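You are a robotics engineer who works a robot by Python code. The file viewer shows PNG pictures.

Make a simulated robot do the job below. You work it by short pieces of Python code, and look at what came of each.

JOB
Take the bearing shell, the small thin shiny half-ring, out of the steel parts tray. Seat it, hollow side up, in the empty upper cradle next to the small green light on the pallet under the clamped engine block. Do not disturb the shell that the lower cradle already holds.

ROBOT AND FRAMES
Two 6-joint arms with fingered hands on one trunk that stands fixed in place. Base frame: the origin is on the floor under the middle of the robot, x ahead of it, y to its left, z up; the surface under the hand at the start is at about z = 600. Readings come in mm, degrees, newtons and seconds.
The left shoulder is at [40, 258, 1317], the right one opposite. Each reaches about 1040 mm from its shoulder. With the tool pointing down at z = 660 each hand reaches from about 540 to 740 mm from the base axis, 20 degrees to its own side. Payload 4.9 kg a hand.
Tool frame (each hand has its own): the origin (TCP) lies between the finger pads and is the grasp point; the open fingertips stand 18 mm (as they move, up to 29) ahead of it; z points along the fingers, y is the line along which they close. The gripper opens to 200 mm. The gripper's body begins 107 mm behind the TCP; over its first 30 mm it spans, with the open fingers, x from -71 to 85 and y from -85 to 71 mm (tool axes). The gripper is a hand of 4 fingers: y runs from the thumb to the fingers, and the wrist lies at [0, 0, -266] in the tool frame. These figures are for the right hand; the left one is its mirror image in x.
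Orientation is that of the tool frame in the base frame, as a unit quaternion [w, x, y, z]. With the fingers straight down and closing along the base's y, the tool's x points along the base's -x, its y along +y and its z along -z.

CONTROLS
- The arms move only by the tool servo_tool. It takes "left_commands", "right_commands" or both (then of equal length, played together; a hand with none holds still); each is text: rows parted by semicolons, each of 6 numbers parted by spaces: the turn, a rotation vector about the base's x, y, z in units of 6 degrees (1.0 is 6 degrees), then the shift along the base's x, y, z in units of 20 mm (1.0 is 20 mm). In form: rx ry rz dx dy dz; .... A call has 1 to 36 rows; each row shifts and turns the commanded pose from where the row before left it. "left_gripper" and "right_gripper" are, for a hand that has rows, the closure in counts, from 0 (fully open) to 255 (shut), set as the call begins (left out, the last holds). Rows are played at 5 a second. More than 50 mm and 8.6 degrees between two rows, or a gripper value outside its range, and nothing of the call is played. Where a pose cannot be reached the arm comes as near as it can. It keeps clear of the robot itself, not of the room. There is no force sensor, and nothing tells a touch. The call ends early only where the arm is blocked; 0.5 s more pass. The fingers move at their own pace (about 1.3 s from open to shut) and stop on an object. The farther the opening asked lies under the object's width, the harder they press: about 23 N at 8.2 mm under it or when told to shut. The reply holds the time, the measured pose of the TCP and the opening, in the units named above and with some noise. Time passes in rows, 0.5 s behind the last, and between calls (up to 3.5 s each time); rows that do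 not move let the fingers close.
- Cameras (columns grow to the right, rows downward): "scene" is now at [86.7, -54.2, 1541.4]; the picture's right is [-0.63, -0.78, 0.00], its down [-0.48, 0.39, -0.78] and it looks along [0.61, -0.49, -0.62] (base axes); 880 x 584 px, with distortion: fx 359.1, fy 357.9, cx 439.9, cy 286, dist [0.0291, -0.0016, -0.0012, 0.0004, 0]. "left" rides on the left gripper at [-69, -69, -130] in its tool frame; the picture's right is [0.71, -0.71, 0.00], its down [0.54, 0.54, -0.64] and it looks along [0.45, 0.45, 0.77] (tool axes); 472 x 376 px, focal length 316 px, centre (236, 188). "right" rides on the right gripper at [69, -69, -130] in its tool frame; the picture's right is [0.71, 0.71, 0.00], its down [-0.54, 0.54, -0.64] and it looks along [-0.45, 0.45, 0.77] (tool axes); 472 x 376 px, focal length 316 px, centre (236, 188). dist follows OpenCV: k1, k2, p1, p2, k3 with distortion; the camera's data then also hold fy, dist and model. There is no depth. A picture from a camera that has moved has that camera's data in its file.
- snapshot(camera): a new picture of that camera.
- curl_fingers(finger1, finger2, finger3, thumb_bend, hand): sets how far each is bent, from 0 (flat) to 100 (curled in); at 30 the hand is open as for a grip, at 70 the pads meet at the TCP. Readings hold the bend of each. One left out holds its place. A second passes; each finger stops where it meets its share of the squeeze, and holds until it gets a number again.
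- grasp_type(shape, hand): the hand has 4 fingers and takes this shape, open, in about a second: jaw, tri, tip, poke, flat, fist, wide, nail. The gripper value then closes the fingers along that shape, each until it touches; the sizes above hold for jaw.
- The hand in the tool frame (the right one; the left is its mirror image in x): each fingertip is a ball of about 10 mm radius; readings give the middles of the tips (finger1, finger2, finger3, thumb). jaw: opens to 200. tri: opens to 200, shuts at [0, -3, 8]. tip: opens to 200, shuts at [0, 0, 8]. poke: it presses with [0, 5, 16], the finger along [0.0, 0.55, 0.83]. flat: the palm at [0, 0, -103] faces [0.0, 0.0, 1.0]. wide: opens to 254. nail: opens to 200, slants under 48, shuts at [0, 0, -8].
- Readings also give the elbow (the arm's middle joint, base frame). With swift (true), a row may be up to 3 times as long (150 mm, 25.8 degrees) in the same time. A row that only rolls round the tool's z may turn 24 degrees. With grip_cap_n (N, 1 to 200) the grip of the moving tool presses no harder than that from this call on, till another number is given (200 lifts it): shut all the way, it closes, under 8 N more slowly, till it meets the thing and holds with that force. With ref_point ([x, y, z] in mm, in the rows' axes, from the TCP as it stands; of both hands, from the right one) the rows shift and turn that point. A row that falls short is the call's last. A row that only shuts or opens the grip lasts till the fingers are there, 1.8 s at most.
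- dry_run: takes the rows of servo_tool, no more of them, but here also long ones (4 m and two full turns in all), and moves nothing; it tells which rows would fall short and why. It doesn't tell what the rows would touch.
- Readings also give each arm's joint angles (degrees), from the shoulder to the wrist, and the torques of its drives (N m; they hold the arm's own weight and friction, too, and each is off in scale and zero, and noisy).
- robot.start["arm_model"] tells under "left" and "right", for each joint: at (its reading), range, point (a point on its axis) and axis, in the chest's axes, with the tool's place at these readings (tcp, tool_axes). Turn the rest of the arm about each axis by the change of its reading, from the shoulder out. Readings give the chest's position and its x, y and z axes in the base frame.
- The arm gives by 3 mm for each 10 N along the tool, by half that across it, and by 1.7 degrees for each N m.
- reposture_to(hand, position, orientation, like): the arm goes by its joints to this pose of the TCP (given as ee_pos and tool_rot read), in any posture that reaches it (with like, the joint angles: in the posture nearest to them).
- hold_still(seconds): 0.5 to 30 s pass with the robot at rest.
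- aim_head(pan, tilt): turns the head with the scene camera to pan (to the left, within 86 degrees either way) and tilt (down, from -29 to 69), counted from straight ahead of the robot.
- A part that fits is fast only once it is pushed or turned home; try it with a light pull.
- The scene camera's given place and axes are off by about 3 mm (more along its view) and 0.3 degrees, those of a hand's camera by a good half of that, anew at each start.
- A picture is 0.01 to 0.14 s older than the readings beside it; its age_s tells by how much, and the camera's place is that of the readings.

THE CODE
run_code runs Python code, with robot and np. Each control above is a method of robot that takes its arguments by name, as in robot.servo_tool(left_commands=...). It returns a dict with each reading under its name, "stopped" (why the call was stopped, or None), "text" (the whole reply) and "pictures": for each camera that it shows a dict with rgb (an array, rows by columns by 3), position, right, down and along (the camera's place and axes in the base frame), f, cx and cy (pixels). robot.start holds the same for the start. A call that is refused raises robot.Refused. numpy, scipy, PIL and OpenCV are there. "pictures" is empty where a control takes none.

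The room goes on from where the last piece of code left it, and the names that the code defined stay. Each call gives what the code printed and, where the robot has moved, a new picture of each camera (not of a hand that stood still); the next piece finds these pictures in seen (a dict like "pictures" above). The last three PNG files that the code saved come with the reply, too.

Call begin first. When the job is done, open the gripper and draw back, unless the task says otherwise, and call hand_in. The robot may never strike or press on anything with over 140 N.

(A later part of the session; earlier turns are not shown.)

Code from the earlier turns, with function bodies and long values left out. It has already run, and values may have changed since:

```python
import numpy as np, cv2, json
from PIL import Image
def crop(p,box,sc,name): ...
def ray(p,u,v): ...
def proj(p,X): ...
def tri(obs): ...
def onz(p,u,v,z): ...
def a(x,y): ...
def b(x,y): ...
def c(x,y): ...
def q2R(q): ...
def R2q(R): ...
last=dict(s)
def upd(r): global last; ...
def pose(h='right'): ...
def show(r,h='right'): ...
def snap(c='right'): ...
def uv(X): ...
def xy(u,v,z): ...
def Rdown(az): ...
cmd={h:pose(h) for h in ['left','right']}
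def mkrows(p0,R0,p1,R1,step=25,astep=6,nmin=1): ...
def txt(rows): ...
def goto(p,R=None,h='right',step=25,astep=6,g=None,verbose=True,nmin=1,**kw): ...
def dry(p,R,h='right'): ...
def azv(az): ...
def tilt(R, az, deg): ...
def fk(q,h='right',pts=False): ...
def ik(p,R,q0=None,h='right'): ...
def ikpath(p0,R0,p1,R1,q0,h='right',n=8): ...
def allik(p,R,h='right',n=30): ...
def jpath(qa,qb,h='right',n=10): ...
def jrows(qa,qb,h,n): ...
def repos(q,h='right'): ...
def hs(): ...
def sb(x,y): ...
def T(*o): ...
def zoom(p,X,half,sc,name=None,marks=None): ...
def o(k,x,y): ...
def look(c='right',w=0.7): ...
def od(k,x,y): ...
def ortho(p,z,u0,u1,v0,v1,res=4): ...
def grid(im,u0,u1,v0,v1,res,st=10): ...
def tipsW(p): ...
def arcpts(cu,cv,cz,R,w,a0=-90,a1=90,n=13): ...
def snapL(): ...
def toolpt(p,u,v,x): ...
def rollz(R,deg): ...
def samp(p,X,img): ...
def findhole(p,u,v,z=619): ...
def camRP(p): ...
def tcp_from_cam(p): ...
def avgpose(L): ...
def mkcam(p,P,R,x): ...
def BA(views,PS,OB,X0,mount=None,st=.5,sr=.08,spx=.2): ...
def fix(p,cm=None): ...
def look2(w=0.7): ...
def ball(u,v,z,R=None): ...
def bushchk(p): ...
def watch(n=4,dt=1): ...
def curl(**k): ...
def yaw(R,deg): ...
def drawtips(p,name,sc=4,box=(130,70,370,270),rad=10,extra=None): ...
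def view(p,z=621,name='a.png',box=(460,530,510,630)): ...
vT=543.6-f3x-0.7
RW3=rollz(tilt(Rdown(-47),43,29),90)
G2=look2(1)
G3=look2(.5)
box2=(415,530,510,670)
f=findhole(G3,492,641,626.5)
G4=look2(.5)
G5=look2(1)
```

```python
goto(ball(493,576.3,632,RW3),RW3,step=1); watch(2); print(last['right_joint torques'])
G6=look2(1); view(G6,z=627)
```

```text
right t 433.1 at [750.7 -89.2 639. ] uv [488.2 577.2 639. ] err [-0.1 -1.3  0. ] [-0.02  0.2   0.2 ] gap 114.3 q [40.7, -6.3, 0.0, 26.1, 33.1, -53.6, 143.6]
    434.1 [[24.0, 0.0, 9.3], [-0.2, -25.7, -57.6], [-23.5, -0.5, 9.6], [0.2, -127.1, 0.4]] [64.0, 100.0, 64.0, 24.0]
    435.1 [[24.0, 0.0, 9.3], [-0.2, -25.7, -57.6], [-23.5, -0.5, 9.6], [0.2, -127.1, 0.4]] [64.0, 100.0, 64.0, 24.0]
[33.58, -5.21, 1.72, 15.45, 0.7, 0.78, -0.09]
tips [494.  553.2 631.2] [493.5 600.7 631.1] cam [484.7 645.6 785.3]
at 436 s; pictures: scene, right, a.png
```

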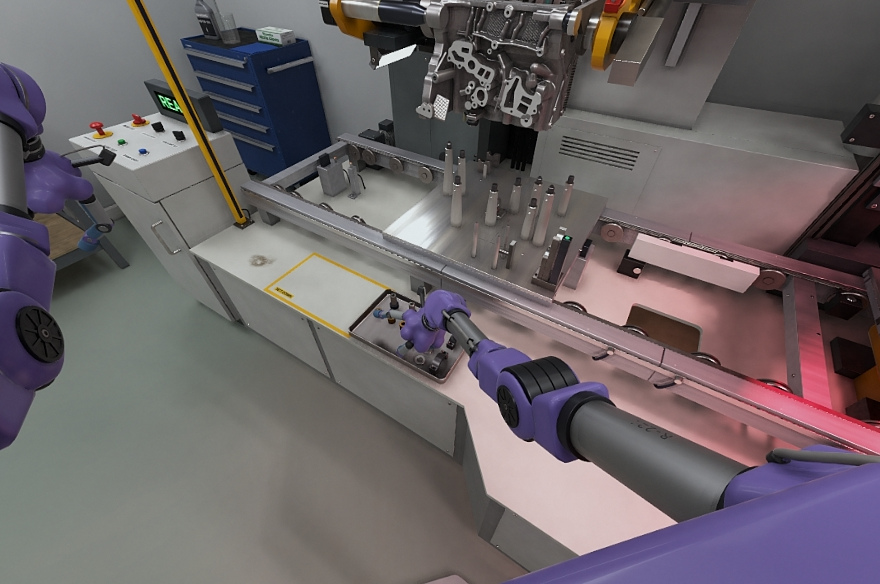

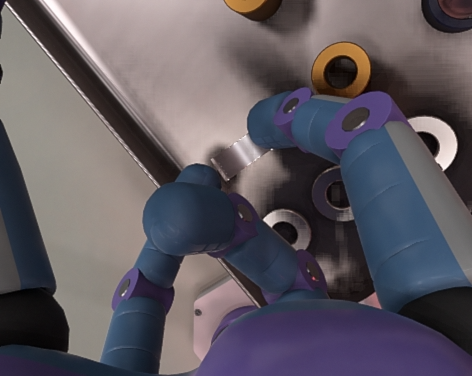

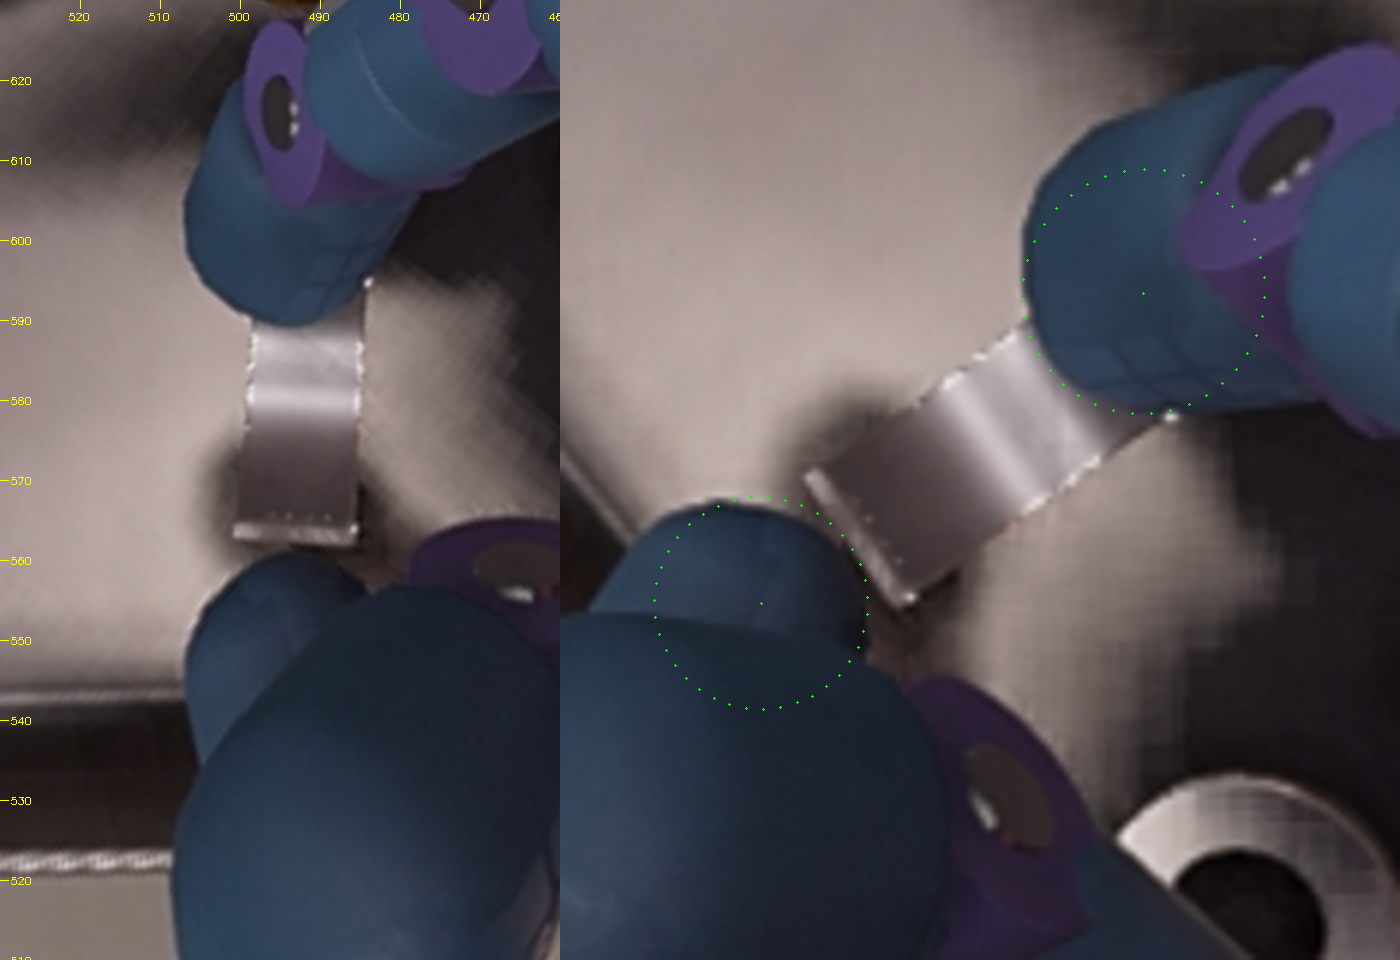

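```python
goto(ball(493,576.8,636,RW3),RW3,step=2,grip_cap_n=10)
curl(finger1=59,finger3=59); watch(1,3)
curl(finger1=61.5,finger3=62); watch(2,1)
goto(ball(493,576.8,626.3,RW3),RW3,step=1.5); print(last['right_joint torques'])
goto(ball(493,584.8,626.3,RW3),RW3,step=1); watch(1); print(last['right_joint torques'])
H1=look2(.5); view(H1,name='b.png')
goto(ball(493,581.8,626.3,RW3),RW3,step=1)
curl(finger1=62.6); watch(1,2); print(last['right_joint torques'])
H2=look2(.5); view(H2)
f=findhole(H2,492,648,626.5); print(f and uv(f[0]))
```

```text
right t 437.1 at [751.2 -88.9 643.7] uv [488.8 577.3 643.7] err [ 0.1 -0.6  0.7] [-0.02  0.2   0.2 ] gap 113.4 q [39.9, -6.3, 0.0, 28.1, 33.0, -54.9, 144.5]
{'finger1': 59, 'finger3': 59} 438.3 [[32.8, 0.2, 8.8], [-0.2, -25.7, -57.6], [-32.3, 0.9, 9.2], [-0.1, -125.4, 2.0]] [61.0, 100.0, 61.0, 26.0] None
    441.3 [[36.7, 0.9, 8.3], [-0.2, -25.7, -57.6], [-36.8, 0.2, 8.0], [-0.1, -125.4, 2.0]] [59.0, 100.0, 59.0, 26.0]
{'finger1': 61.5, 'finger3': 62} 442.2 [[33.2, 0.3, 8.0], [-0.2, -25.7, -57.6], [-30.7, 0.1, 8.8], [-0.1, -125.4, 2.0]] [61.0, 100.0, 62.0, 26.0] None
    443.2 [[33.2, 0.3, 8.0], [-0.2, -25.7, -57.6], [-30.3, 0.2, 8.4], [-0.1, -125.4, 2.0]] [61.0, 100.0, 62.0, 26.0]
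    444.2 [[33.2, 0.3, 8.0], [-0.2, -25.7, -57.6], [-30.3, 0.2, 8.4], [-0.1, -125.4, 2.0]] [61.0, 100.0, 62.0, 26.0]
right t 446.1 at [751.2 -88.2 633.6] uv [489.2 576.8 633.6] err [0.1 0.1 0.3] [0.02 0.3  0.23] gap 114.7 q [42.5, -6.2, 0.0, 22.0, 33.3, -51.0, 141.7]
[33.73, -4.04, 1.64, 15.35, 0.78, 0.79, -0.08]
right t 448.1 at [756.8 -95.5 633.5] uv [488.4 586.  633.5] err [ 0.2 -1.4  0.2] [0.07 0.07 0.04] gap 115.5 q [46.7, -5.6, 0.0, 14.2, 34.7, -47.1, 138.0]
    449.1 [[31.7, 0.1, 8.2], [-0.2, -25.7, -57.6], [-30.3, 0.2, 8.4], [-0.1, -125.4, 2.0]] [61.0, 100.0, 62.0, 26.0]
[34.65, -4.52, 1.64, 14.59, 0.67, 0.72, -0.08]
tips [492.3 555.1 625.7] [492.4 617.1 625.8] cam [484.1 654.2 779.1]
right t 450.6 at [754.4 -93.1 634.3] uv [488.2 582.6 634.3] err [-0.1 -1.2  1. ] [0.12 0.17 0.06] gap 114.6 q [44.5, -5.8, 0.0, 18.4, 34.0, -49.2, 140.0]
{'finger1': 62.6} 451.5 [[30.5, 0.2, 8.0], [-0.2, -25.7, -57.6], [-30.3, 0.2, 8.4], [-0.1, -125.4, 2.0]] [62.0, 100.0, 62.0, 26.0] None
    453.5 [[30.5, 0.2, 8.0], [-0.2, -25.7, -57.6], [-30.3, 0.2, 8.4], [-0.1, -125.4, 2.0]] [62.0, 100.0, 62.0, 26.0]
[34.43, -4.52, 1.67, 14.81, 0.64, 0.74, -0.08]
tips [492.7 551.9 626.7] [492.5 612.7 627. ] cam [484.4 651.1 780.1]
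[492.9 649.8 626.5]
at 454 s; pictures: scene, right, b.png, a.png
```

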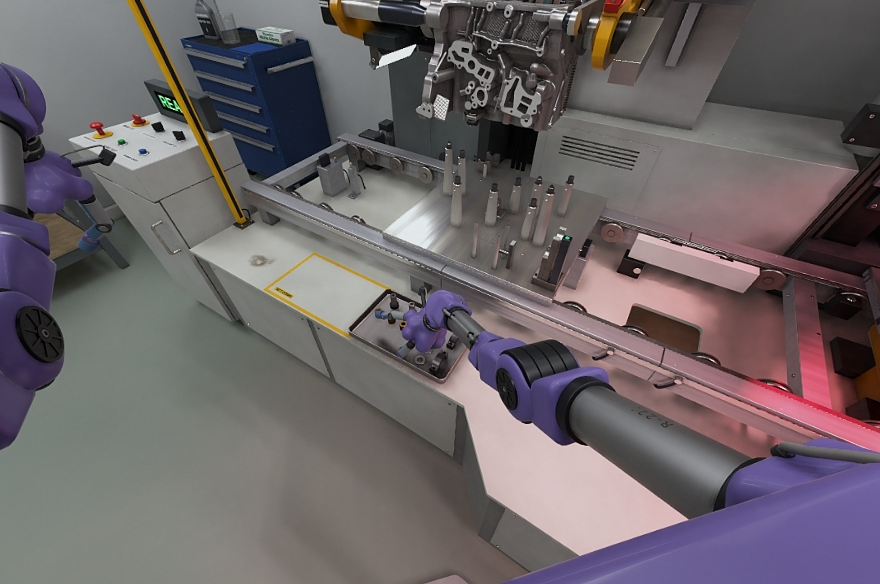

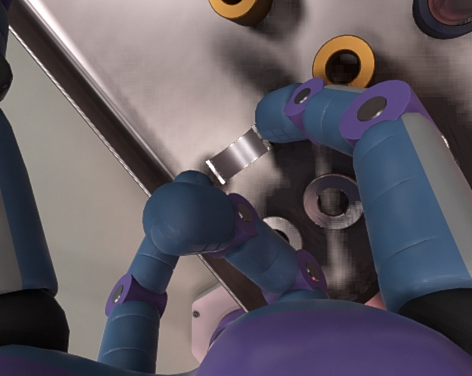

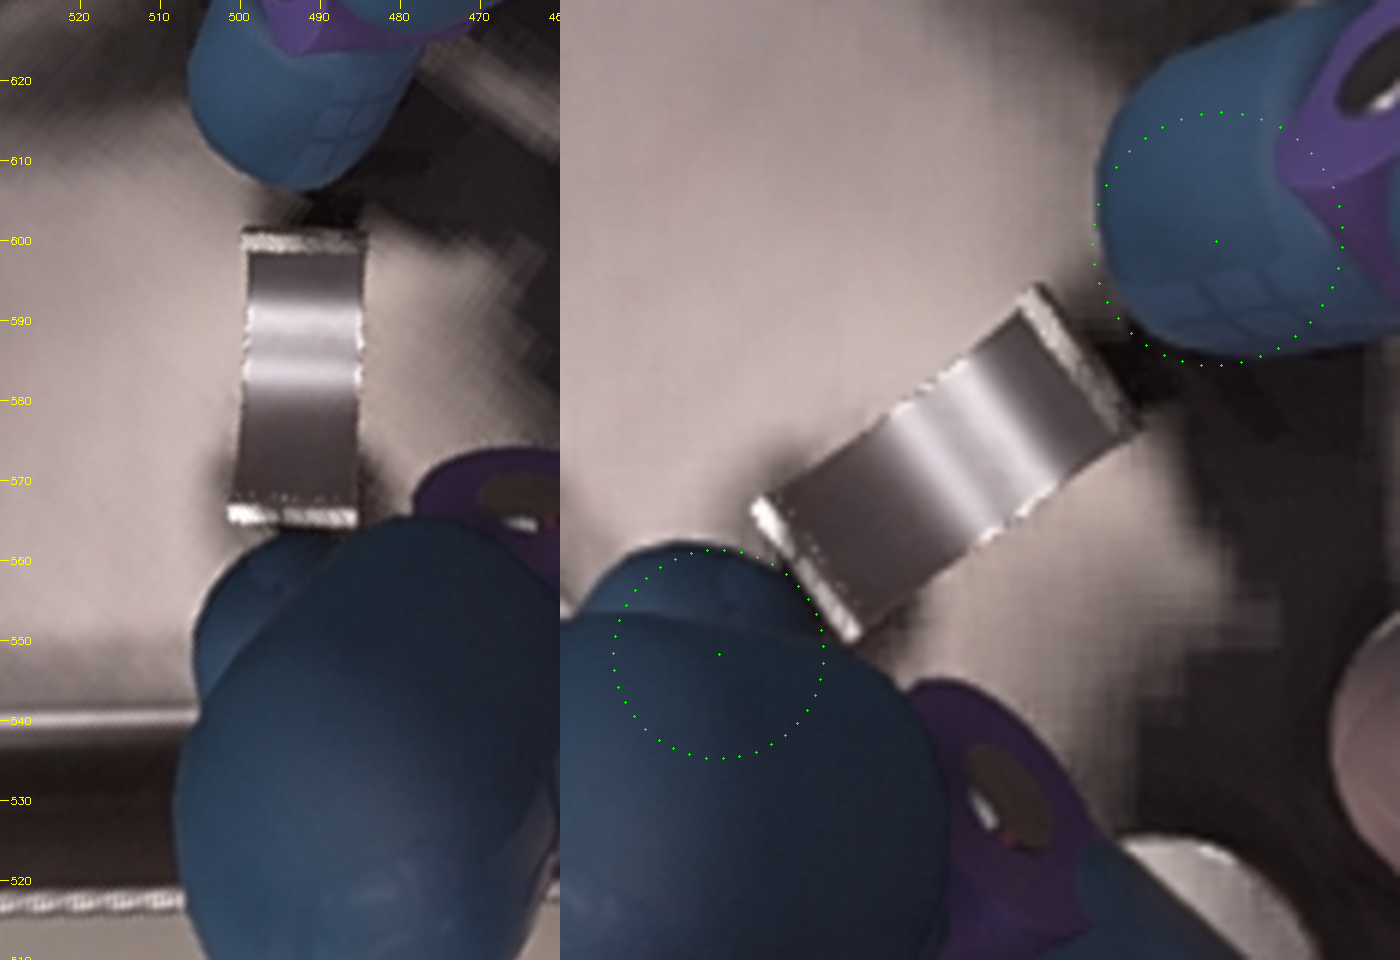

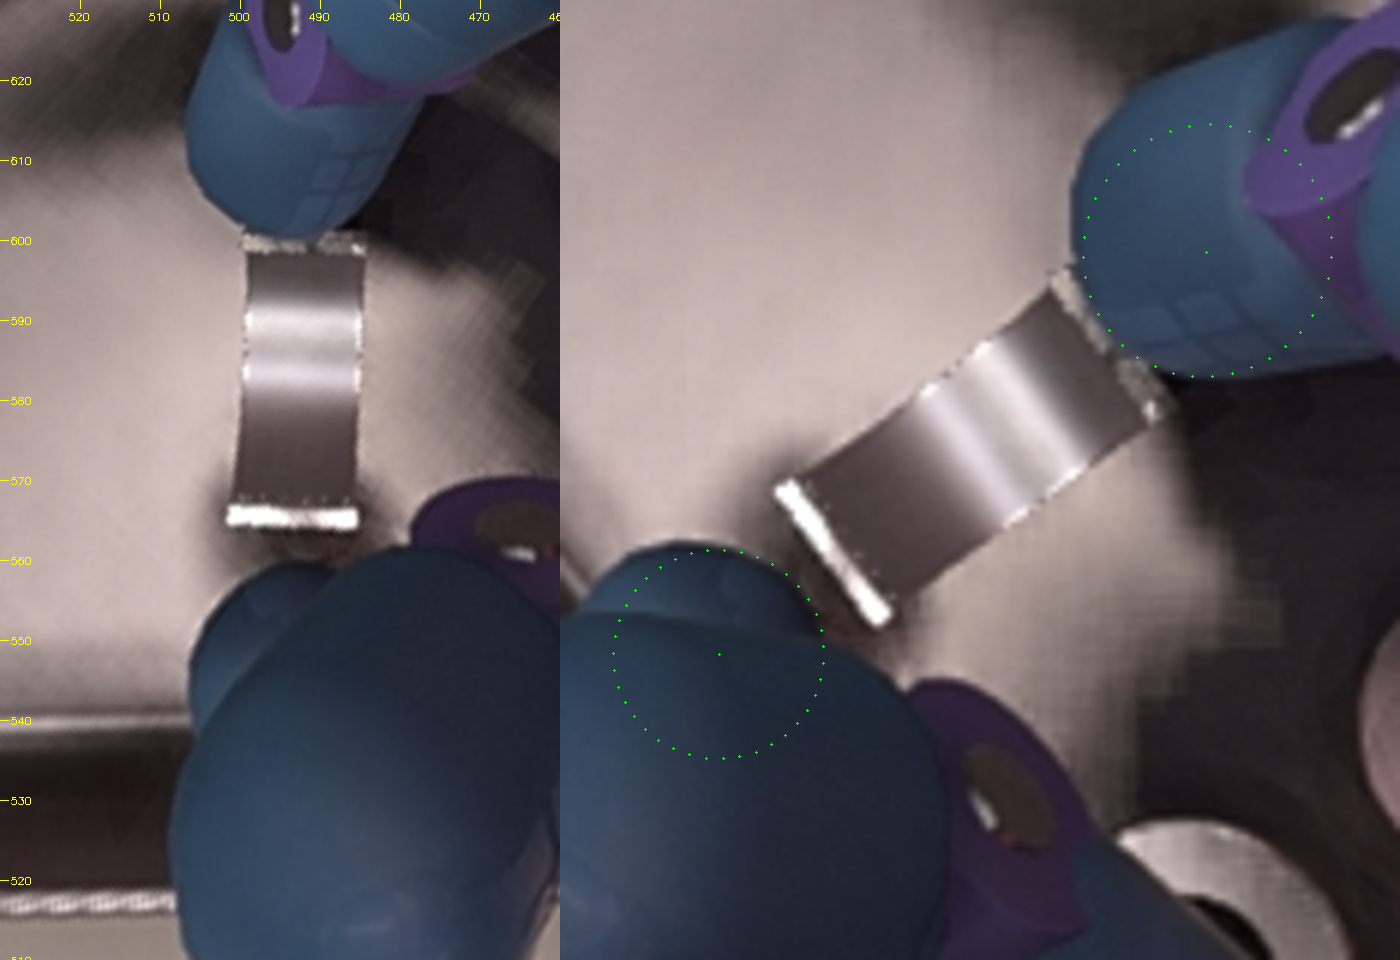

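```python
RW4=rollz(tilt(Rdown(-47),43,31),90)
print(dry(ball(493,582.4,618.5,RW4),RW4))
goto(ball(493,582.4,627,RW4),RW4,step=1,nmin=4); print(last['right_joint torques'])
for z in (623.5,621.5,619.8):
    goto(ball(493,582.4,z,RW4),RW4,step=.7); watch(1,.5); print(last['right_joint torques'])
H3=look2(.5); view(H3)
```

```text
every row is in reach
right fingertips at the last pose, as now bent (base frame): [[778.0, -113.0, 618.0], [750.0, -99.0, 688.0], [738.0, -69.0, 618.0], [835.0, -19.0, 688.0]]
right t 455.4 at [756.4 -93.9 632.7] uv [489.2 584.5 632.7] err [ 1.7 -1.4 -1.2] [ 0.06 -0.09  0.04] gap 114.0 q [41.6, -5.4, 0.0, 23.0, 36.3, -49.7, 138.5]
[33.2, -5.07, 1.57, 15.13, 0.72, 0.78, -0.1]
right t 456.8 at [754.2 -94.1 629.3] uv [487.4 583.2 629.3] err [-0.5 -1.6 -1.1] [ 0.06 -0.09  0.04] gap 114.0 q [43.2, -5.3, 0.0, 19.4, 36.7, -47.5, 136.7]
    457.3 [[30.5, 0.2, 8.0], [-0.2, -25.7, -57.6], [-30.3, 0.2, 8.4], [-0.1, -125.4, 2.0]] [62.0, 100.0, 62.0, 26.0]
[34.06, -3.66, 1.59, 14.85, 0.68, 0.73, -0.09]
right t 458.2 at [755.8 -93.4 627.6] uv [489.1 583.8 627.6] err [ 1.1 -0.9 -0.8] [-0.08 -0.15 -0.  ] gap 113.8 q [44.2, -5.3, 0.0, 17.3, 37.0, -46.2, 135.7]
    458.7 [[30.8, 1.6, 7.6], [-0.2, -25.7, -57.6], [-30.3, 0.2, 8.4], [-0.1, -125.4, 2.0]] [62.0, 100.0, 62.0, 26.0]
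[34.35, -3.52, 1.7, 13.8, 0.74, 0.73, -0.12]
right t 459.9 at [755.7 -93.5 626.5] uv [488.9 583.8 626.5] err [ 1.  -1.  -0.2] [ 0.15  0.03 -0.08] gap 113.8 q [46.2, -5.3, 0.0, 13.2, 37.8, -44.2, 133.6]
    460.4 [[28.9, 0.3, 8.2], [-0.2, -25.7, -57.6], [-30.7, 0.5, 8.3], [-0.1, -125.4, 2.0]] [62.0, 100.0, 62.0, 26.0]
[33.54, -4.6, 1.71, 13.05, 0.67, 0.4, -0.1]
tips [492.1 553.5 620.6] [492.3 612.4 619.7] cam [478.6 652.4 772.7]
at 461 s; pictures: scene, right, a.png
```

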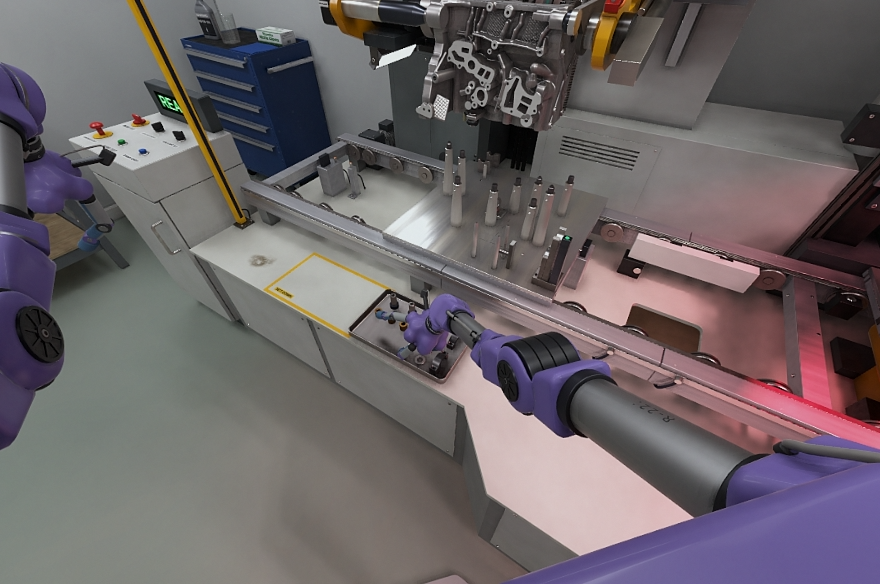

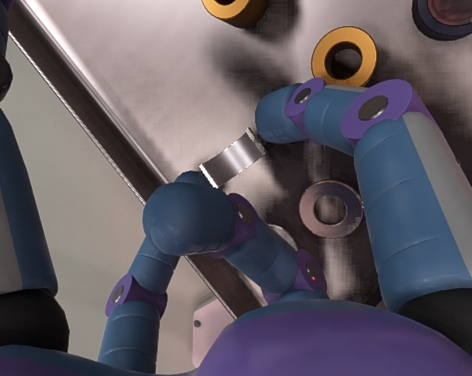

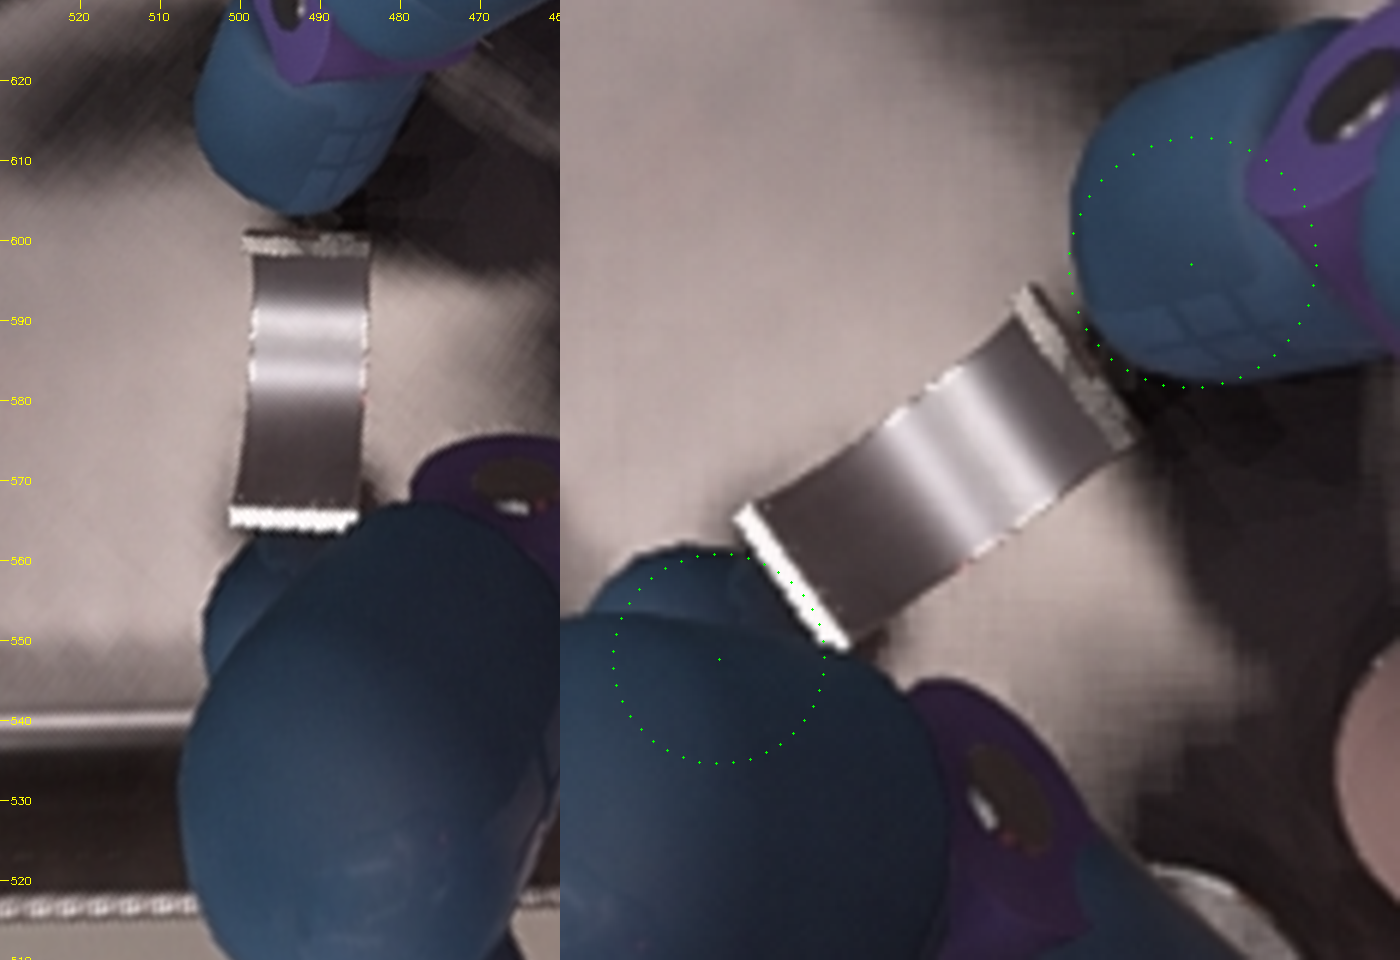

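```python
curl(finger1=70,finger3=70); watch(3); print(last['right_joint torques'])
H4=look2(.5); view(H4,name='b.png')
goto(ball(493,582.4,622,RW4),RW4,step=.7); watch(2); print(last['right_joint torques'])
goto(ball(493,582.4,628,RW4),RW4,step=1); watch(2); print(last['right_joint torques'])
H5=look2(.5); view(H5,z=629)
```

```text
{'finger1': 70, 'finger3': 70} 461.9 [[25.1, 0.4, 9.1], [-0.2, -25.7, -57.6], [-27.7, 0.0, 8.8], [-0.1, -125.4, 2.0]] [64.0, 100.0, 63.0, 26.0] None
    462.9 [[24.1, 1.7, 9.5], [-0.2, -25.7, -57.6], [-27.1, 0.5, 10.8], [-0.1, -125.4, 2.0]] [64.0, 100.0, 63.0, 26.0]
    463.9 [[24.1, 1.7, 9.5], [-0.2, -25.7, -57.6], [-27.1, 0.5, 10.8], [-0.1, -125.4, 2.0]] [64.0, 100.0, 63.0, 26.0]
    464.9 [[24.1, 1.7, 9.5], [-0.2, -25.7, -57.6], [-27.1, 0.5, 10.8], [-0.1, -125.4, 2.0]] [64.0, 100.0, 63.0, 26.0]
[34.55, -3.92, 1.59, 14.5, 0.71, 0.75, -0.11]
tips [493.3 556.3 617.2] [491.6 607.5 617.7] cam [478.4 652.1 772.6]
right t 466.6 at [755.6 -95.2 628.7] uv [487.7 584.9 628.7] err [ 0.9 -2.7 -0.2] [ 0.06 -0.09  0.04] gap 114.0 q [43.9, -5.3, 0.0, 18.0, 36.9, -46.8, 136.0]
    467.6 [[24.1, 1.7, 9.5], [-0.2, -25.7, -57.6], [-27.1, 0.5, 10.8], [-0.1, -125.4, 2.0]] [64.0, 100.0, 63.0, 26.0]
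    468.6 [[24.1, 1.7, 9.5], [-0.2, -25.7, -57.6], [-27.1, 0.5, 10.8], [-0.1, -125.4, 2.0]] [64.0, 100.0, 63.0, 26.0]
[34.28, -4.38, 1.68, 14.77, 0.71, 0.74, -0.09]
right t 470.2 at [754.8 -94.3 634.8] uv [487.7 583.7 634.8] err [ 0.1 -1.8 -0.1] [ 0.06 -0.09  0.04] gap 113.8 q [41.3, -5.4, 0.0, 23.5, 36.3, -50.1, 138.8]
    471.2 [[23.1, 1.7, 10.7], [-0.2, -25.7, -57.6], [-25.3, 0.6, 9.9], [-0.1, -125.4, 2.0]] [64.0, 100.0, 64.0, 26.0]
    472.2 [[23.1, 1.7, 10.7], [-0.2, -25.7, -57.6], [-25.3, 0.6, 9.9], [-0.1, -125.4, 2.0]] [64.0, 100.0, 64.0, 26.0]
[33.75, -4.3, 1.62, 15.37, 0.74, 0.76, -0.08]
tips [493.  558.3 625.9] [492.5 606.7 624.6] cam [478.7 652.3 780.5]
at 473 s; pictures: scene, right, b.png, a.png
```

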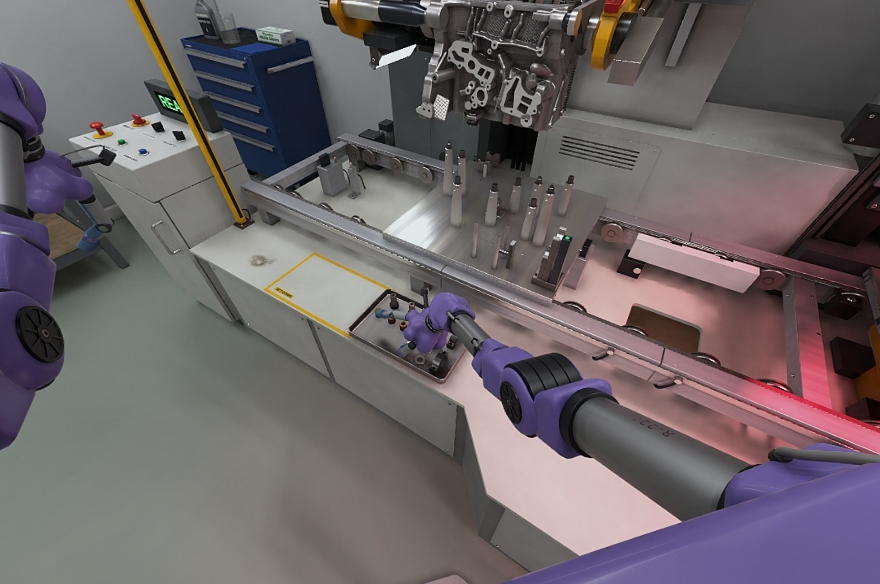

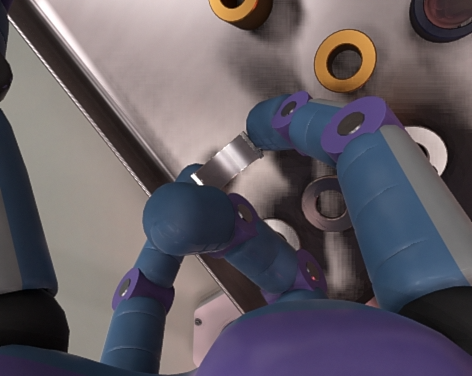

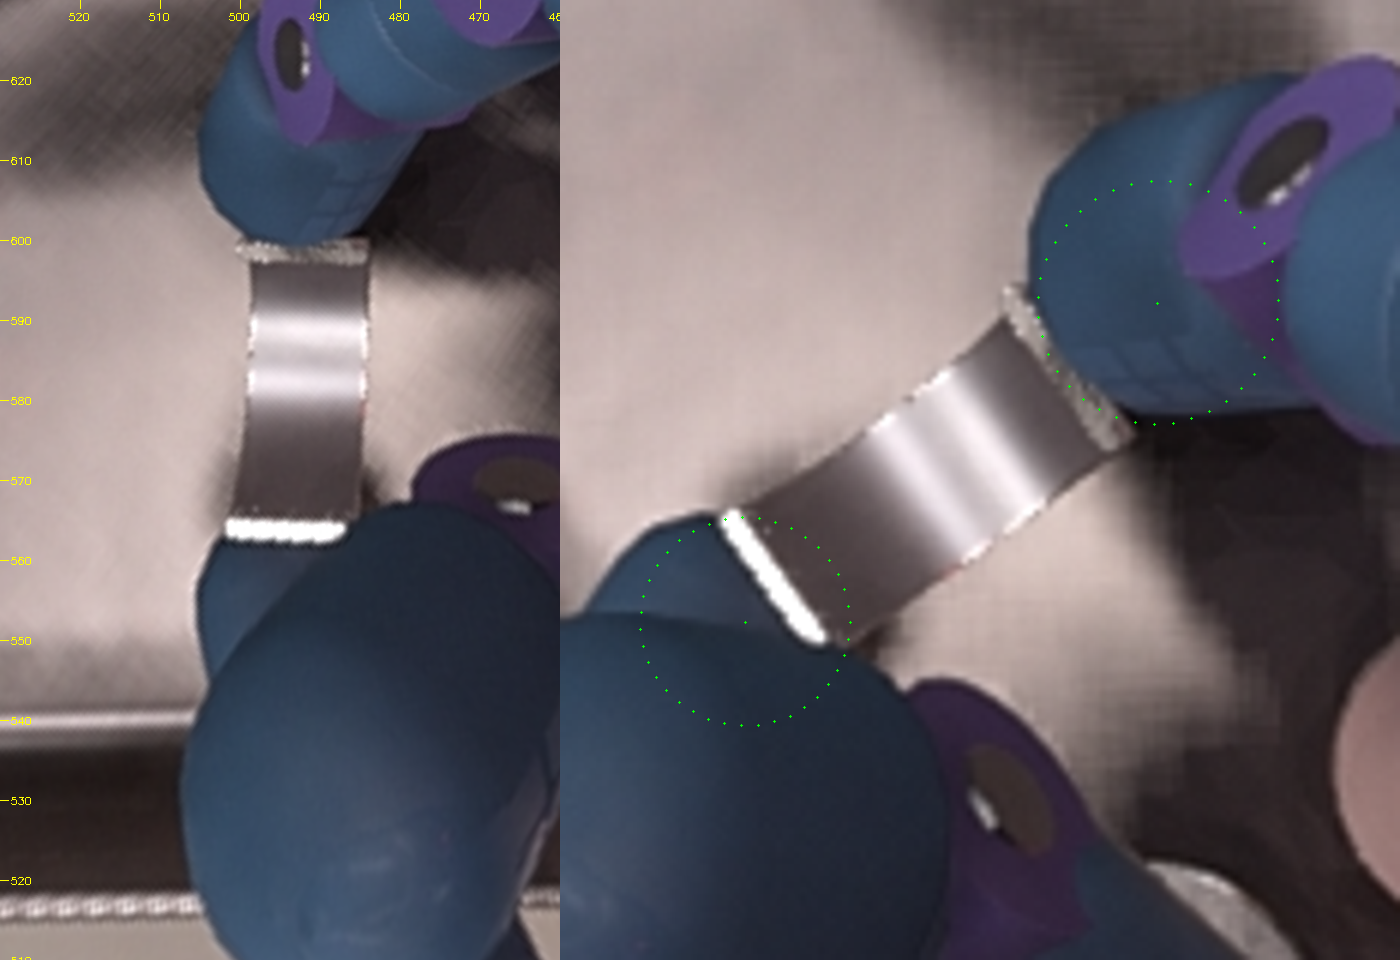

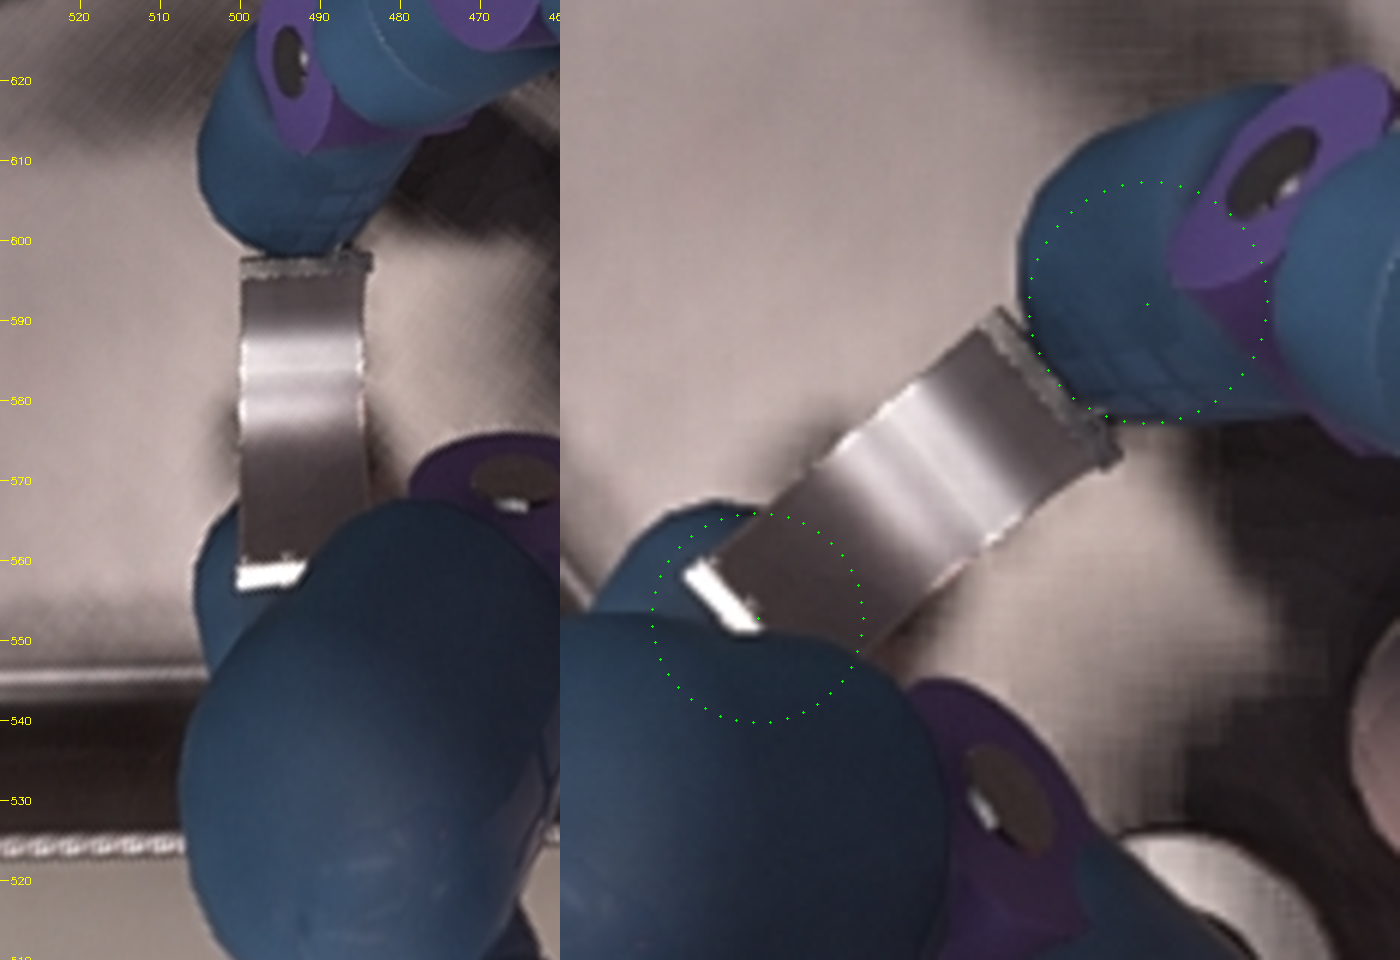

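```python
r=upd(robot.servo_tool(right_commands='0 0 0 0 0 0',grip_cap_n=3)); print(r['t'],r['right_fingertips'])
H6=look2(.5); watch(2); H7=look2(.5)
def strip(L,name='a.png',box=(175,105,285,215),sc=6):
    ims=[drawtips(p,None,sc,box=box) for p in L]
    Image.fromarray(np.hstack(ims)).save(name)
strip([H5,H6,H7],sc=5)
```

```text
473.0 [[23.1, 1.7, 10.7], [-0.2, -25.7, -57.6], [-25.3, 0.6, 9.9], [0.1, -126.1, 1.4]]
    474.5 [[23.1, 1.7, 10.7], [-0.2, -25.7, -57.6], [-25.3, 0.6, 9.9], [0.1, -126.8, 1.1]] [64.0, 100.0, 64.0, 26.0]
    475.5 [[23.1, 1.7, 10.7], [-0.2, -25.7, -57.6], [-25.3, 0.6, 9.9], [0.2, -129.4, 0.3]] [64.0, 100.0, 64.0, 27.0]
at 476 s; pictures: scene, right, a.png
```

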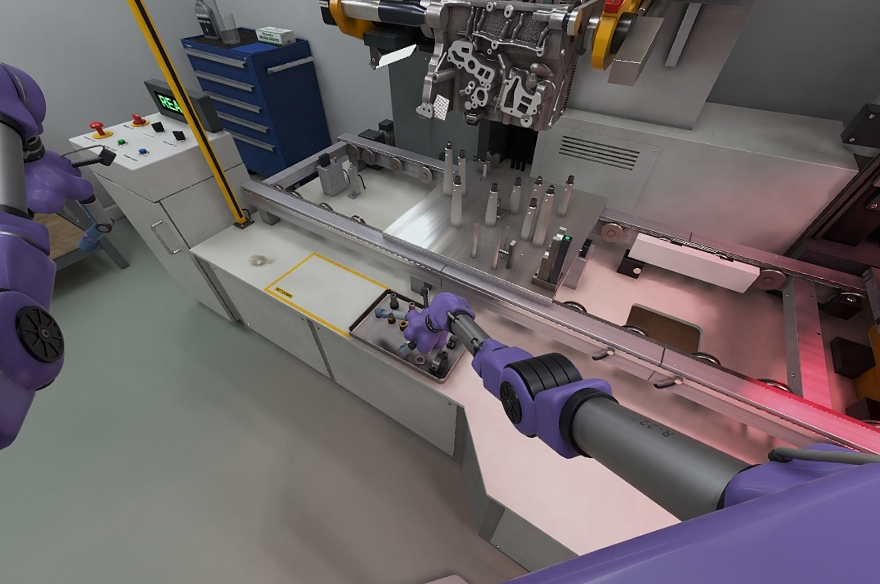

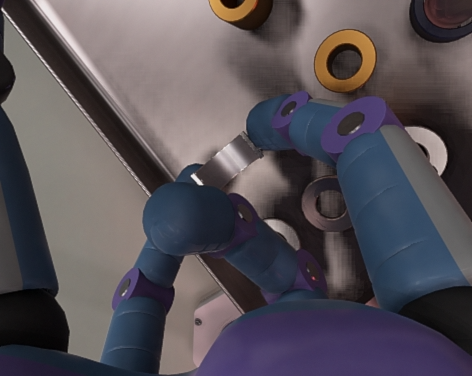

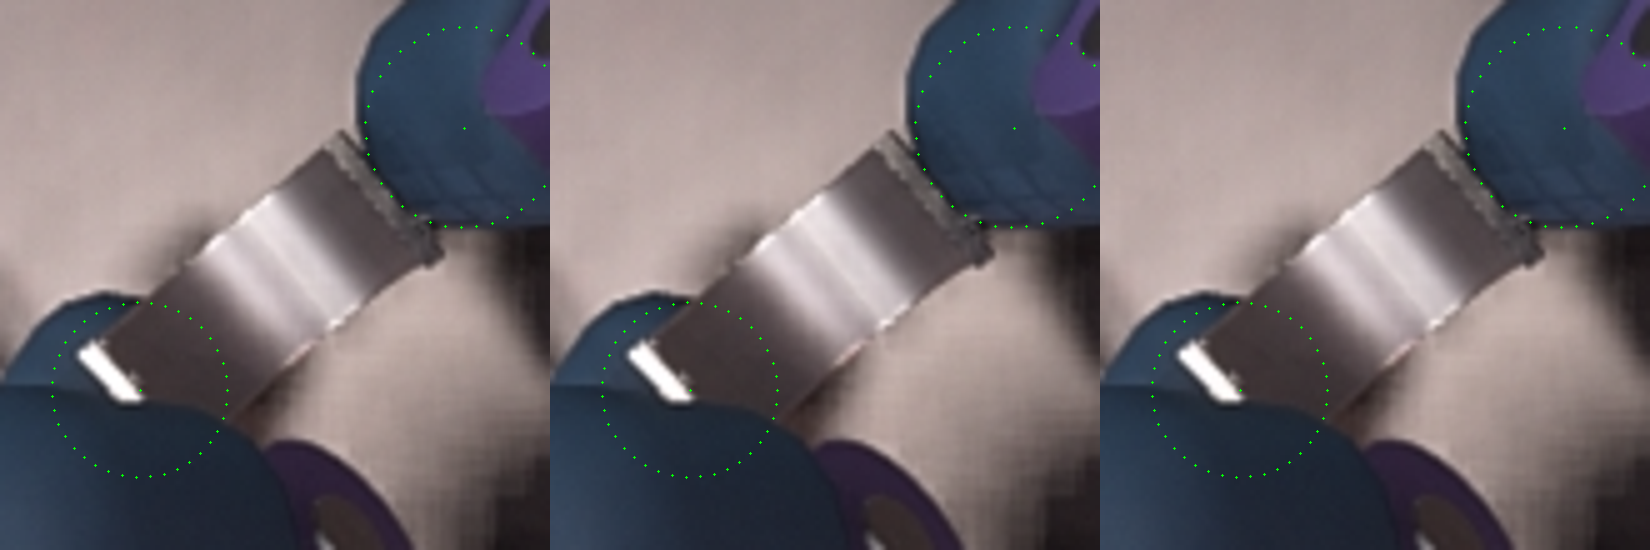

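```python
goto(ball(493,582.4,622,RW4),RW4,step=1); print(last['right_joint torques'])
L=[look2(.5)]
curl(finger1=62.5,finger3=62.5); L.append(fix(snap(),cmd['right']))
for k in range(4):
    watch(1,.5); L.append(fix(snap(),cmd['right']))
ims=[drawtips(p,None,4,box=(175,105,285,215)) for p in L]
Image.fromarray(np.vstack([np.hstack(ims[:3]),np.hstack(ims[3:])])).save('b.png')
watch(2,1); H8=look2(.5); view(H8)
```

```text
right t 477.6 at [755.8 -93.  628.2] uv [489.3 583.5 628.2] err [ 1.1 -0.5 -0.7] [ 0.06 -0.09  0.04] gap 117.1 q [43.9, -5.3, 0.0, 17.8, 37.0, -46.6, 135.9]
[34.62, -3.75, 1.6, 15.15, 0.79, 0.69, -0.11]
{'finger1': 62.5, 'finger3': 62.5} 479.3 [[26.1, -0.4, 9.8], [-0.2, -25.7, -57.6], [-28.2, 0.0, 10.0], [0.2, -129.4, 0.3]] [63.0, 100.0, 62.0, 27.0] None
    479.8 [[26.6, 0.2, 10.0], [-0.2, -25.7, -57.6], [-29.6, 0.1, 10.0], [0.2, -129.4, 0.3]] [62.0, 100.0, 62.0, 27.0]
    480.3 [[29.5, -0.5, 10.9], [-0.2, -25.7, -57.6], [-29.9, -0.3, 9.5], [0.2, -129.4, 0.3]] [62.0, 100.0, 61.0, 27.0]
    480.8 [[29.9, 0.3, 9.8], [-0.2, -25.7, -57.6], [-31.1, -0.2, 10.8], [0.2, -129.4, 0.3]] [61.0, 100.0, 61.0, 27.0]
    481.3 [[31.1, 0.5, 9.8], [-0.2, -25.7, -57.6], [-31.1, -0.2, 10.8], [0.2, -129.4, 0.3]] [61.0, 100.0, 61.0, 27.0]
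    482.3 [[31.1, 0.5, 9.8], [-0.2, -25.7, -57.6], [-31.1, -0.2, 10.8], [0.2, -129.4, 0.3]] [61.0, 100.0, 61.0, 27.0]
    483.3 [[31.1, 0.5, 9.8], [-0.2, -25.7, -57.6], [-31.1, -0.2, 10.8], [0.2, -129.4, 0.3]] [61.0, 100.0, 61.0, 27.0]
tips [494.2 551.9 619.3] [493.1 614.1 619.8] cam [478.7 651.6 774.3]
at 484 s; pictures: scene, right, b.png, a.png
```

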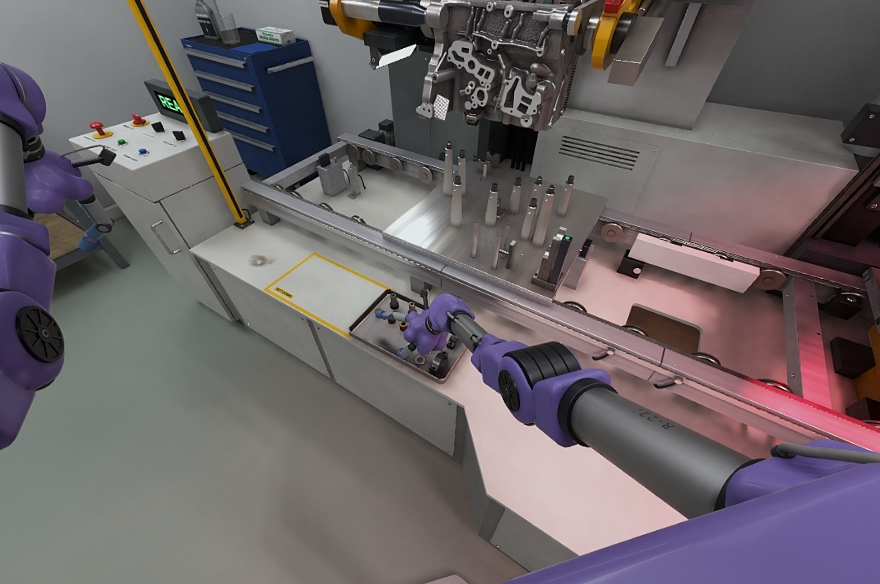

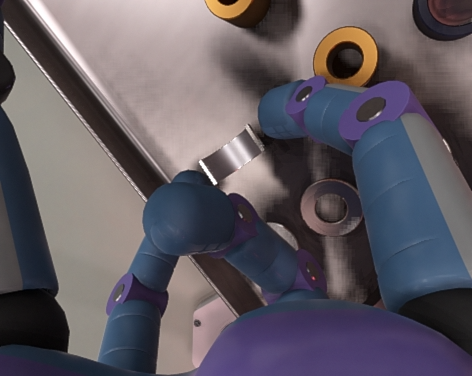

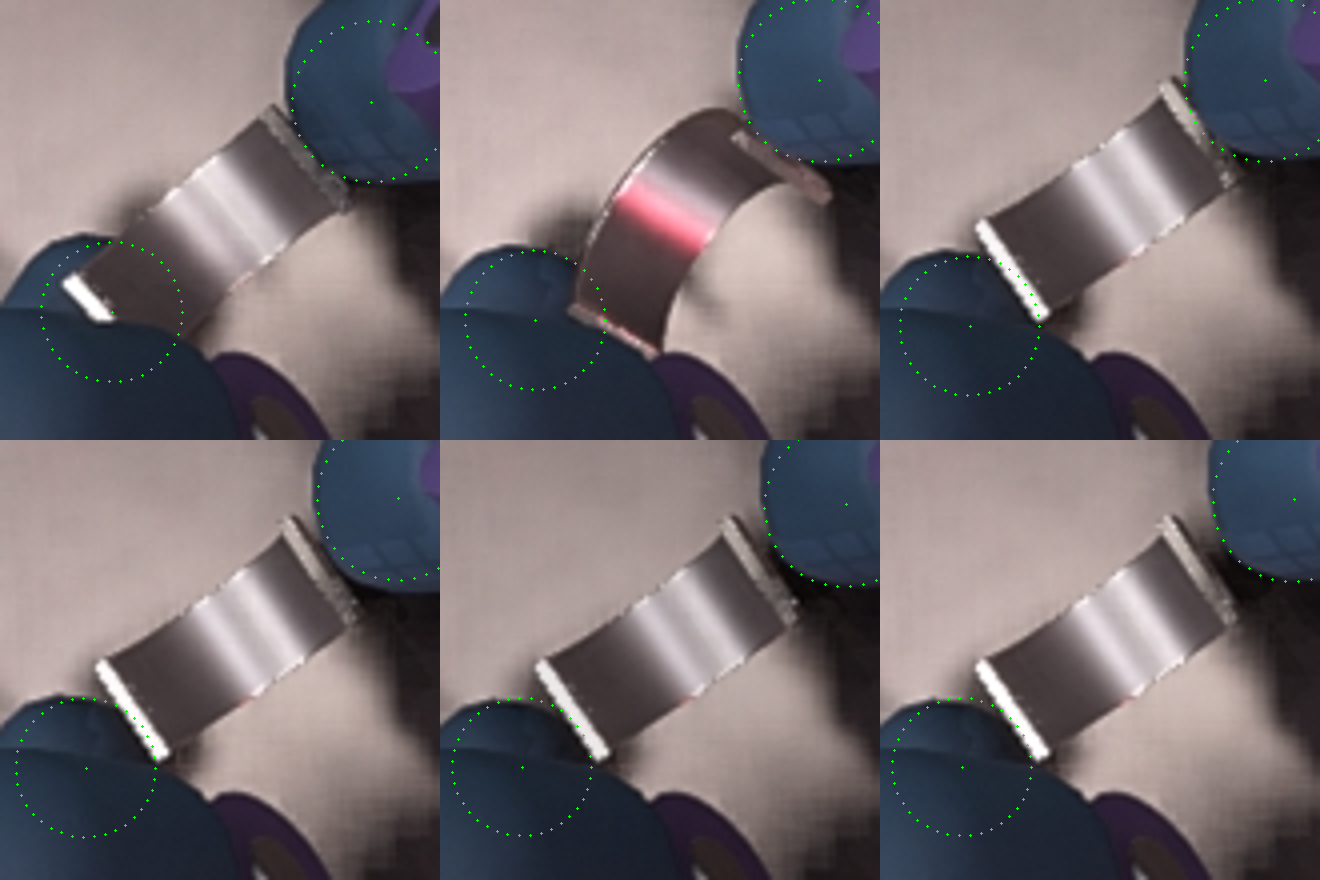

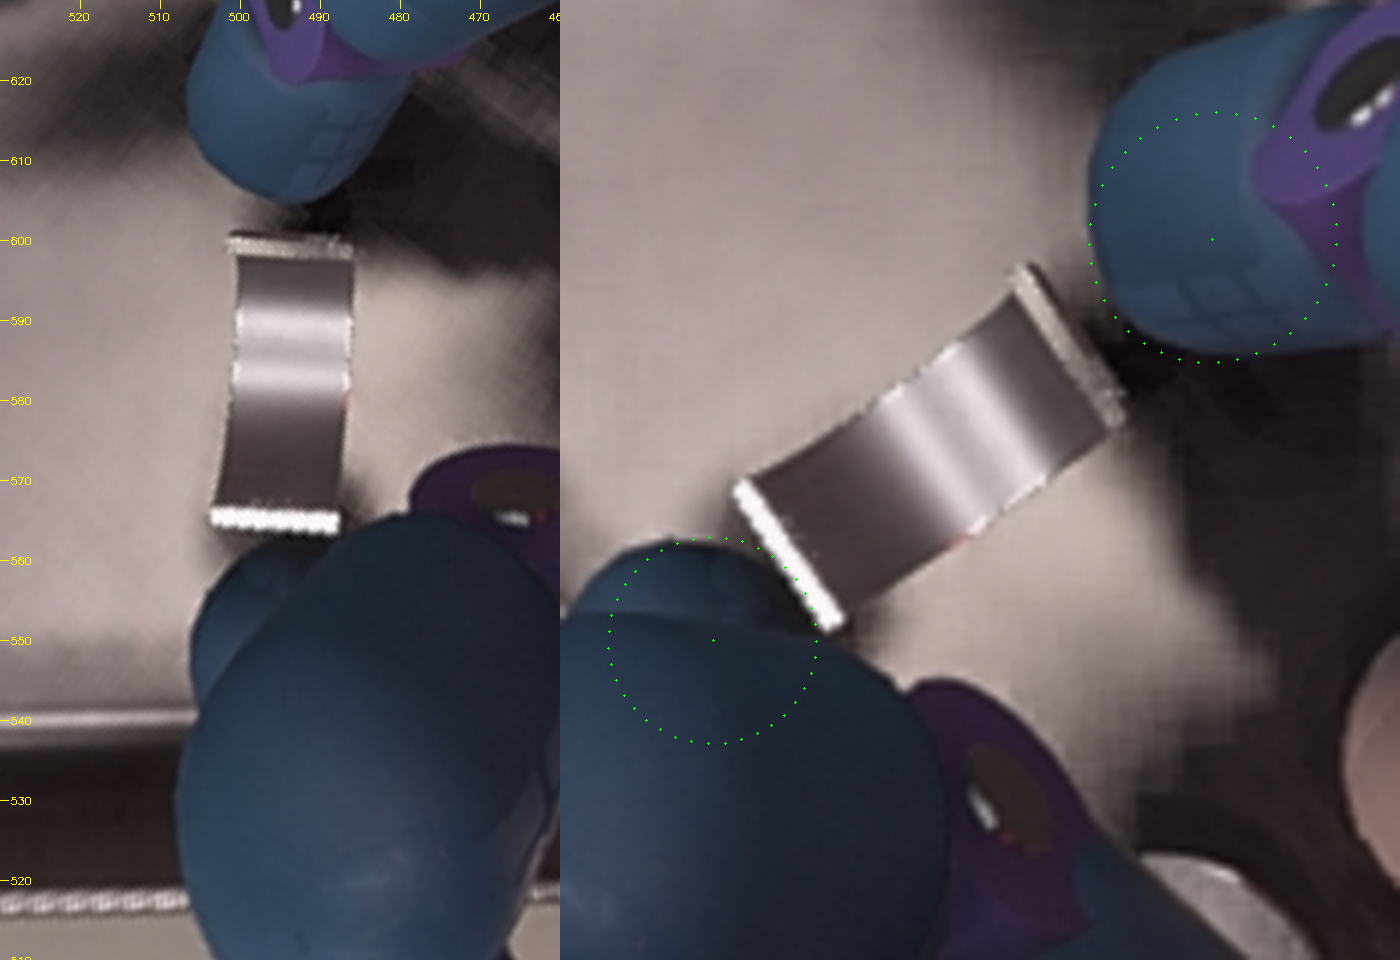

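```python
goto(ball(493.6,582.2,623,RW4),RW4,step=1,grip_cap_n=3)
curl(finger1=62.6,finger3=62.6); watch(3)
H9=look2(.5); view(H9); print(last['right_joint torques'])
```

```text
right t 484.5 at [756.1 -93.3 630.2] uv [489.3 583.9 630.2] err [ 1.1 -1.3  0.3] [ 0.06 -0.09  0.04] gap 117.8 q [43.9, -5.4, 0.0, 18.1, 36.8, -46.9, 136.2]
{'finger1': 62.6, 'finger3': 62.6} 485.4 [[31.1, 0.5, 9.8], [-0.2, -25.7, -57.6], [-31.1, -0.2, 10.8], [0.2, -129.4, 0.3]] [61.0, 100.0, 61.0, 27.0] None
    486.4 [[31.1, 0.5, 9.8], [-0.2, -25.7, -57.6], [-31.1, -0.2, 10.8], [0.2, -129.4, 0.3]] [61.0, 100.0, 61.0, 27.0]
    487.4 [[31.1, 0.5, 9.8], [-0.2, -25.7, -57.6], [-31.1, -0.2, 10.8], [0.2, -129.4, 0.3]] [61.0, 100.0, 61.0, 27.0]
    488.4 [[31.1, 0.5, 9.8], [-0.2, -25.7, -57.6], [-31.1, -0.2, 10.8], [0.2, -129.4, 0.3]] [61.0, 100.0, 61.0, 27.0]
tips [495.1 552.1 620.3] [494.  614.3 620.8] cam [479.5 651.8 775.3]
[34.16, -4.22, 1.64, 14.75, 0.69, 0.77, -0.09]
at 489 s; pictures: scene, a.png
```

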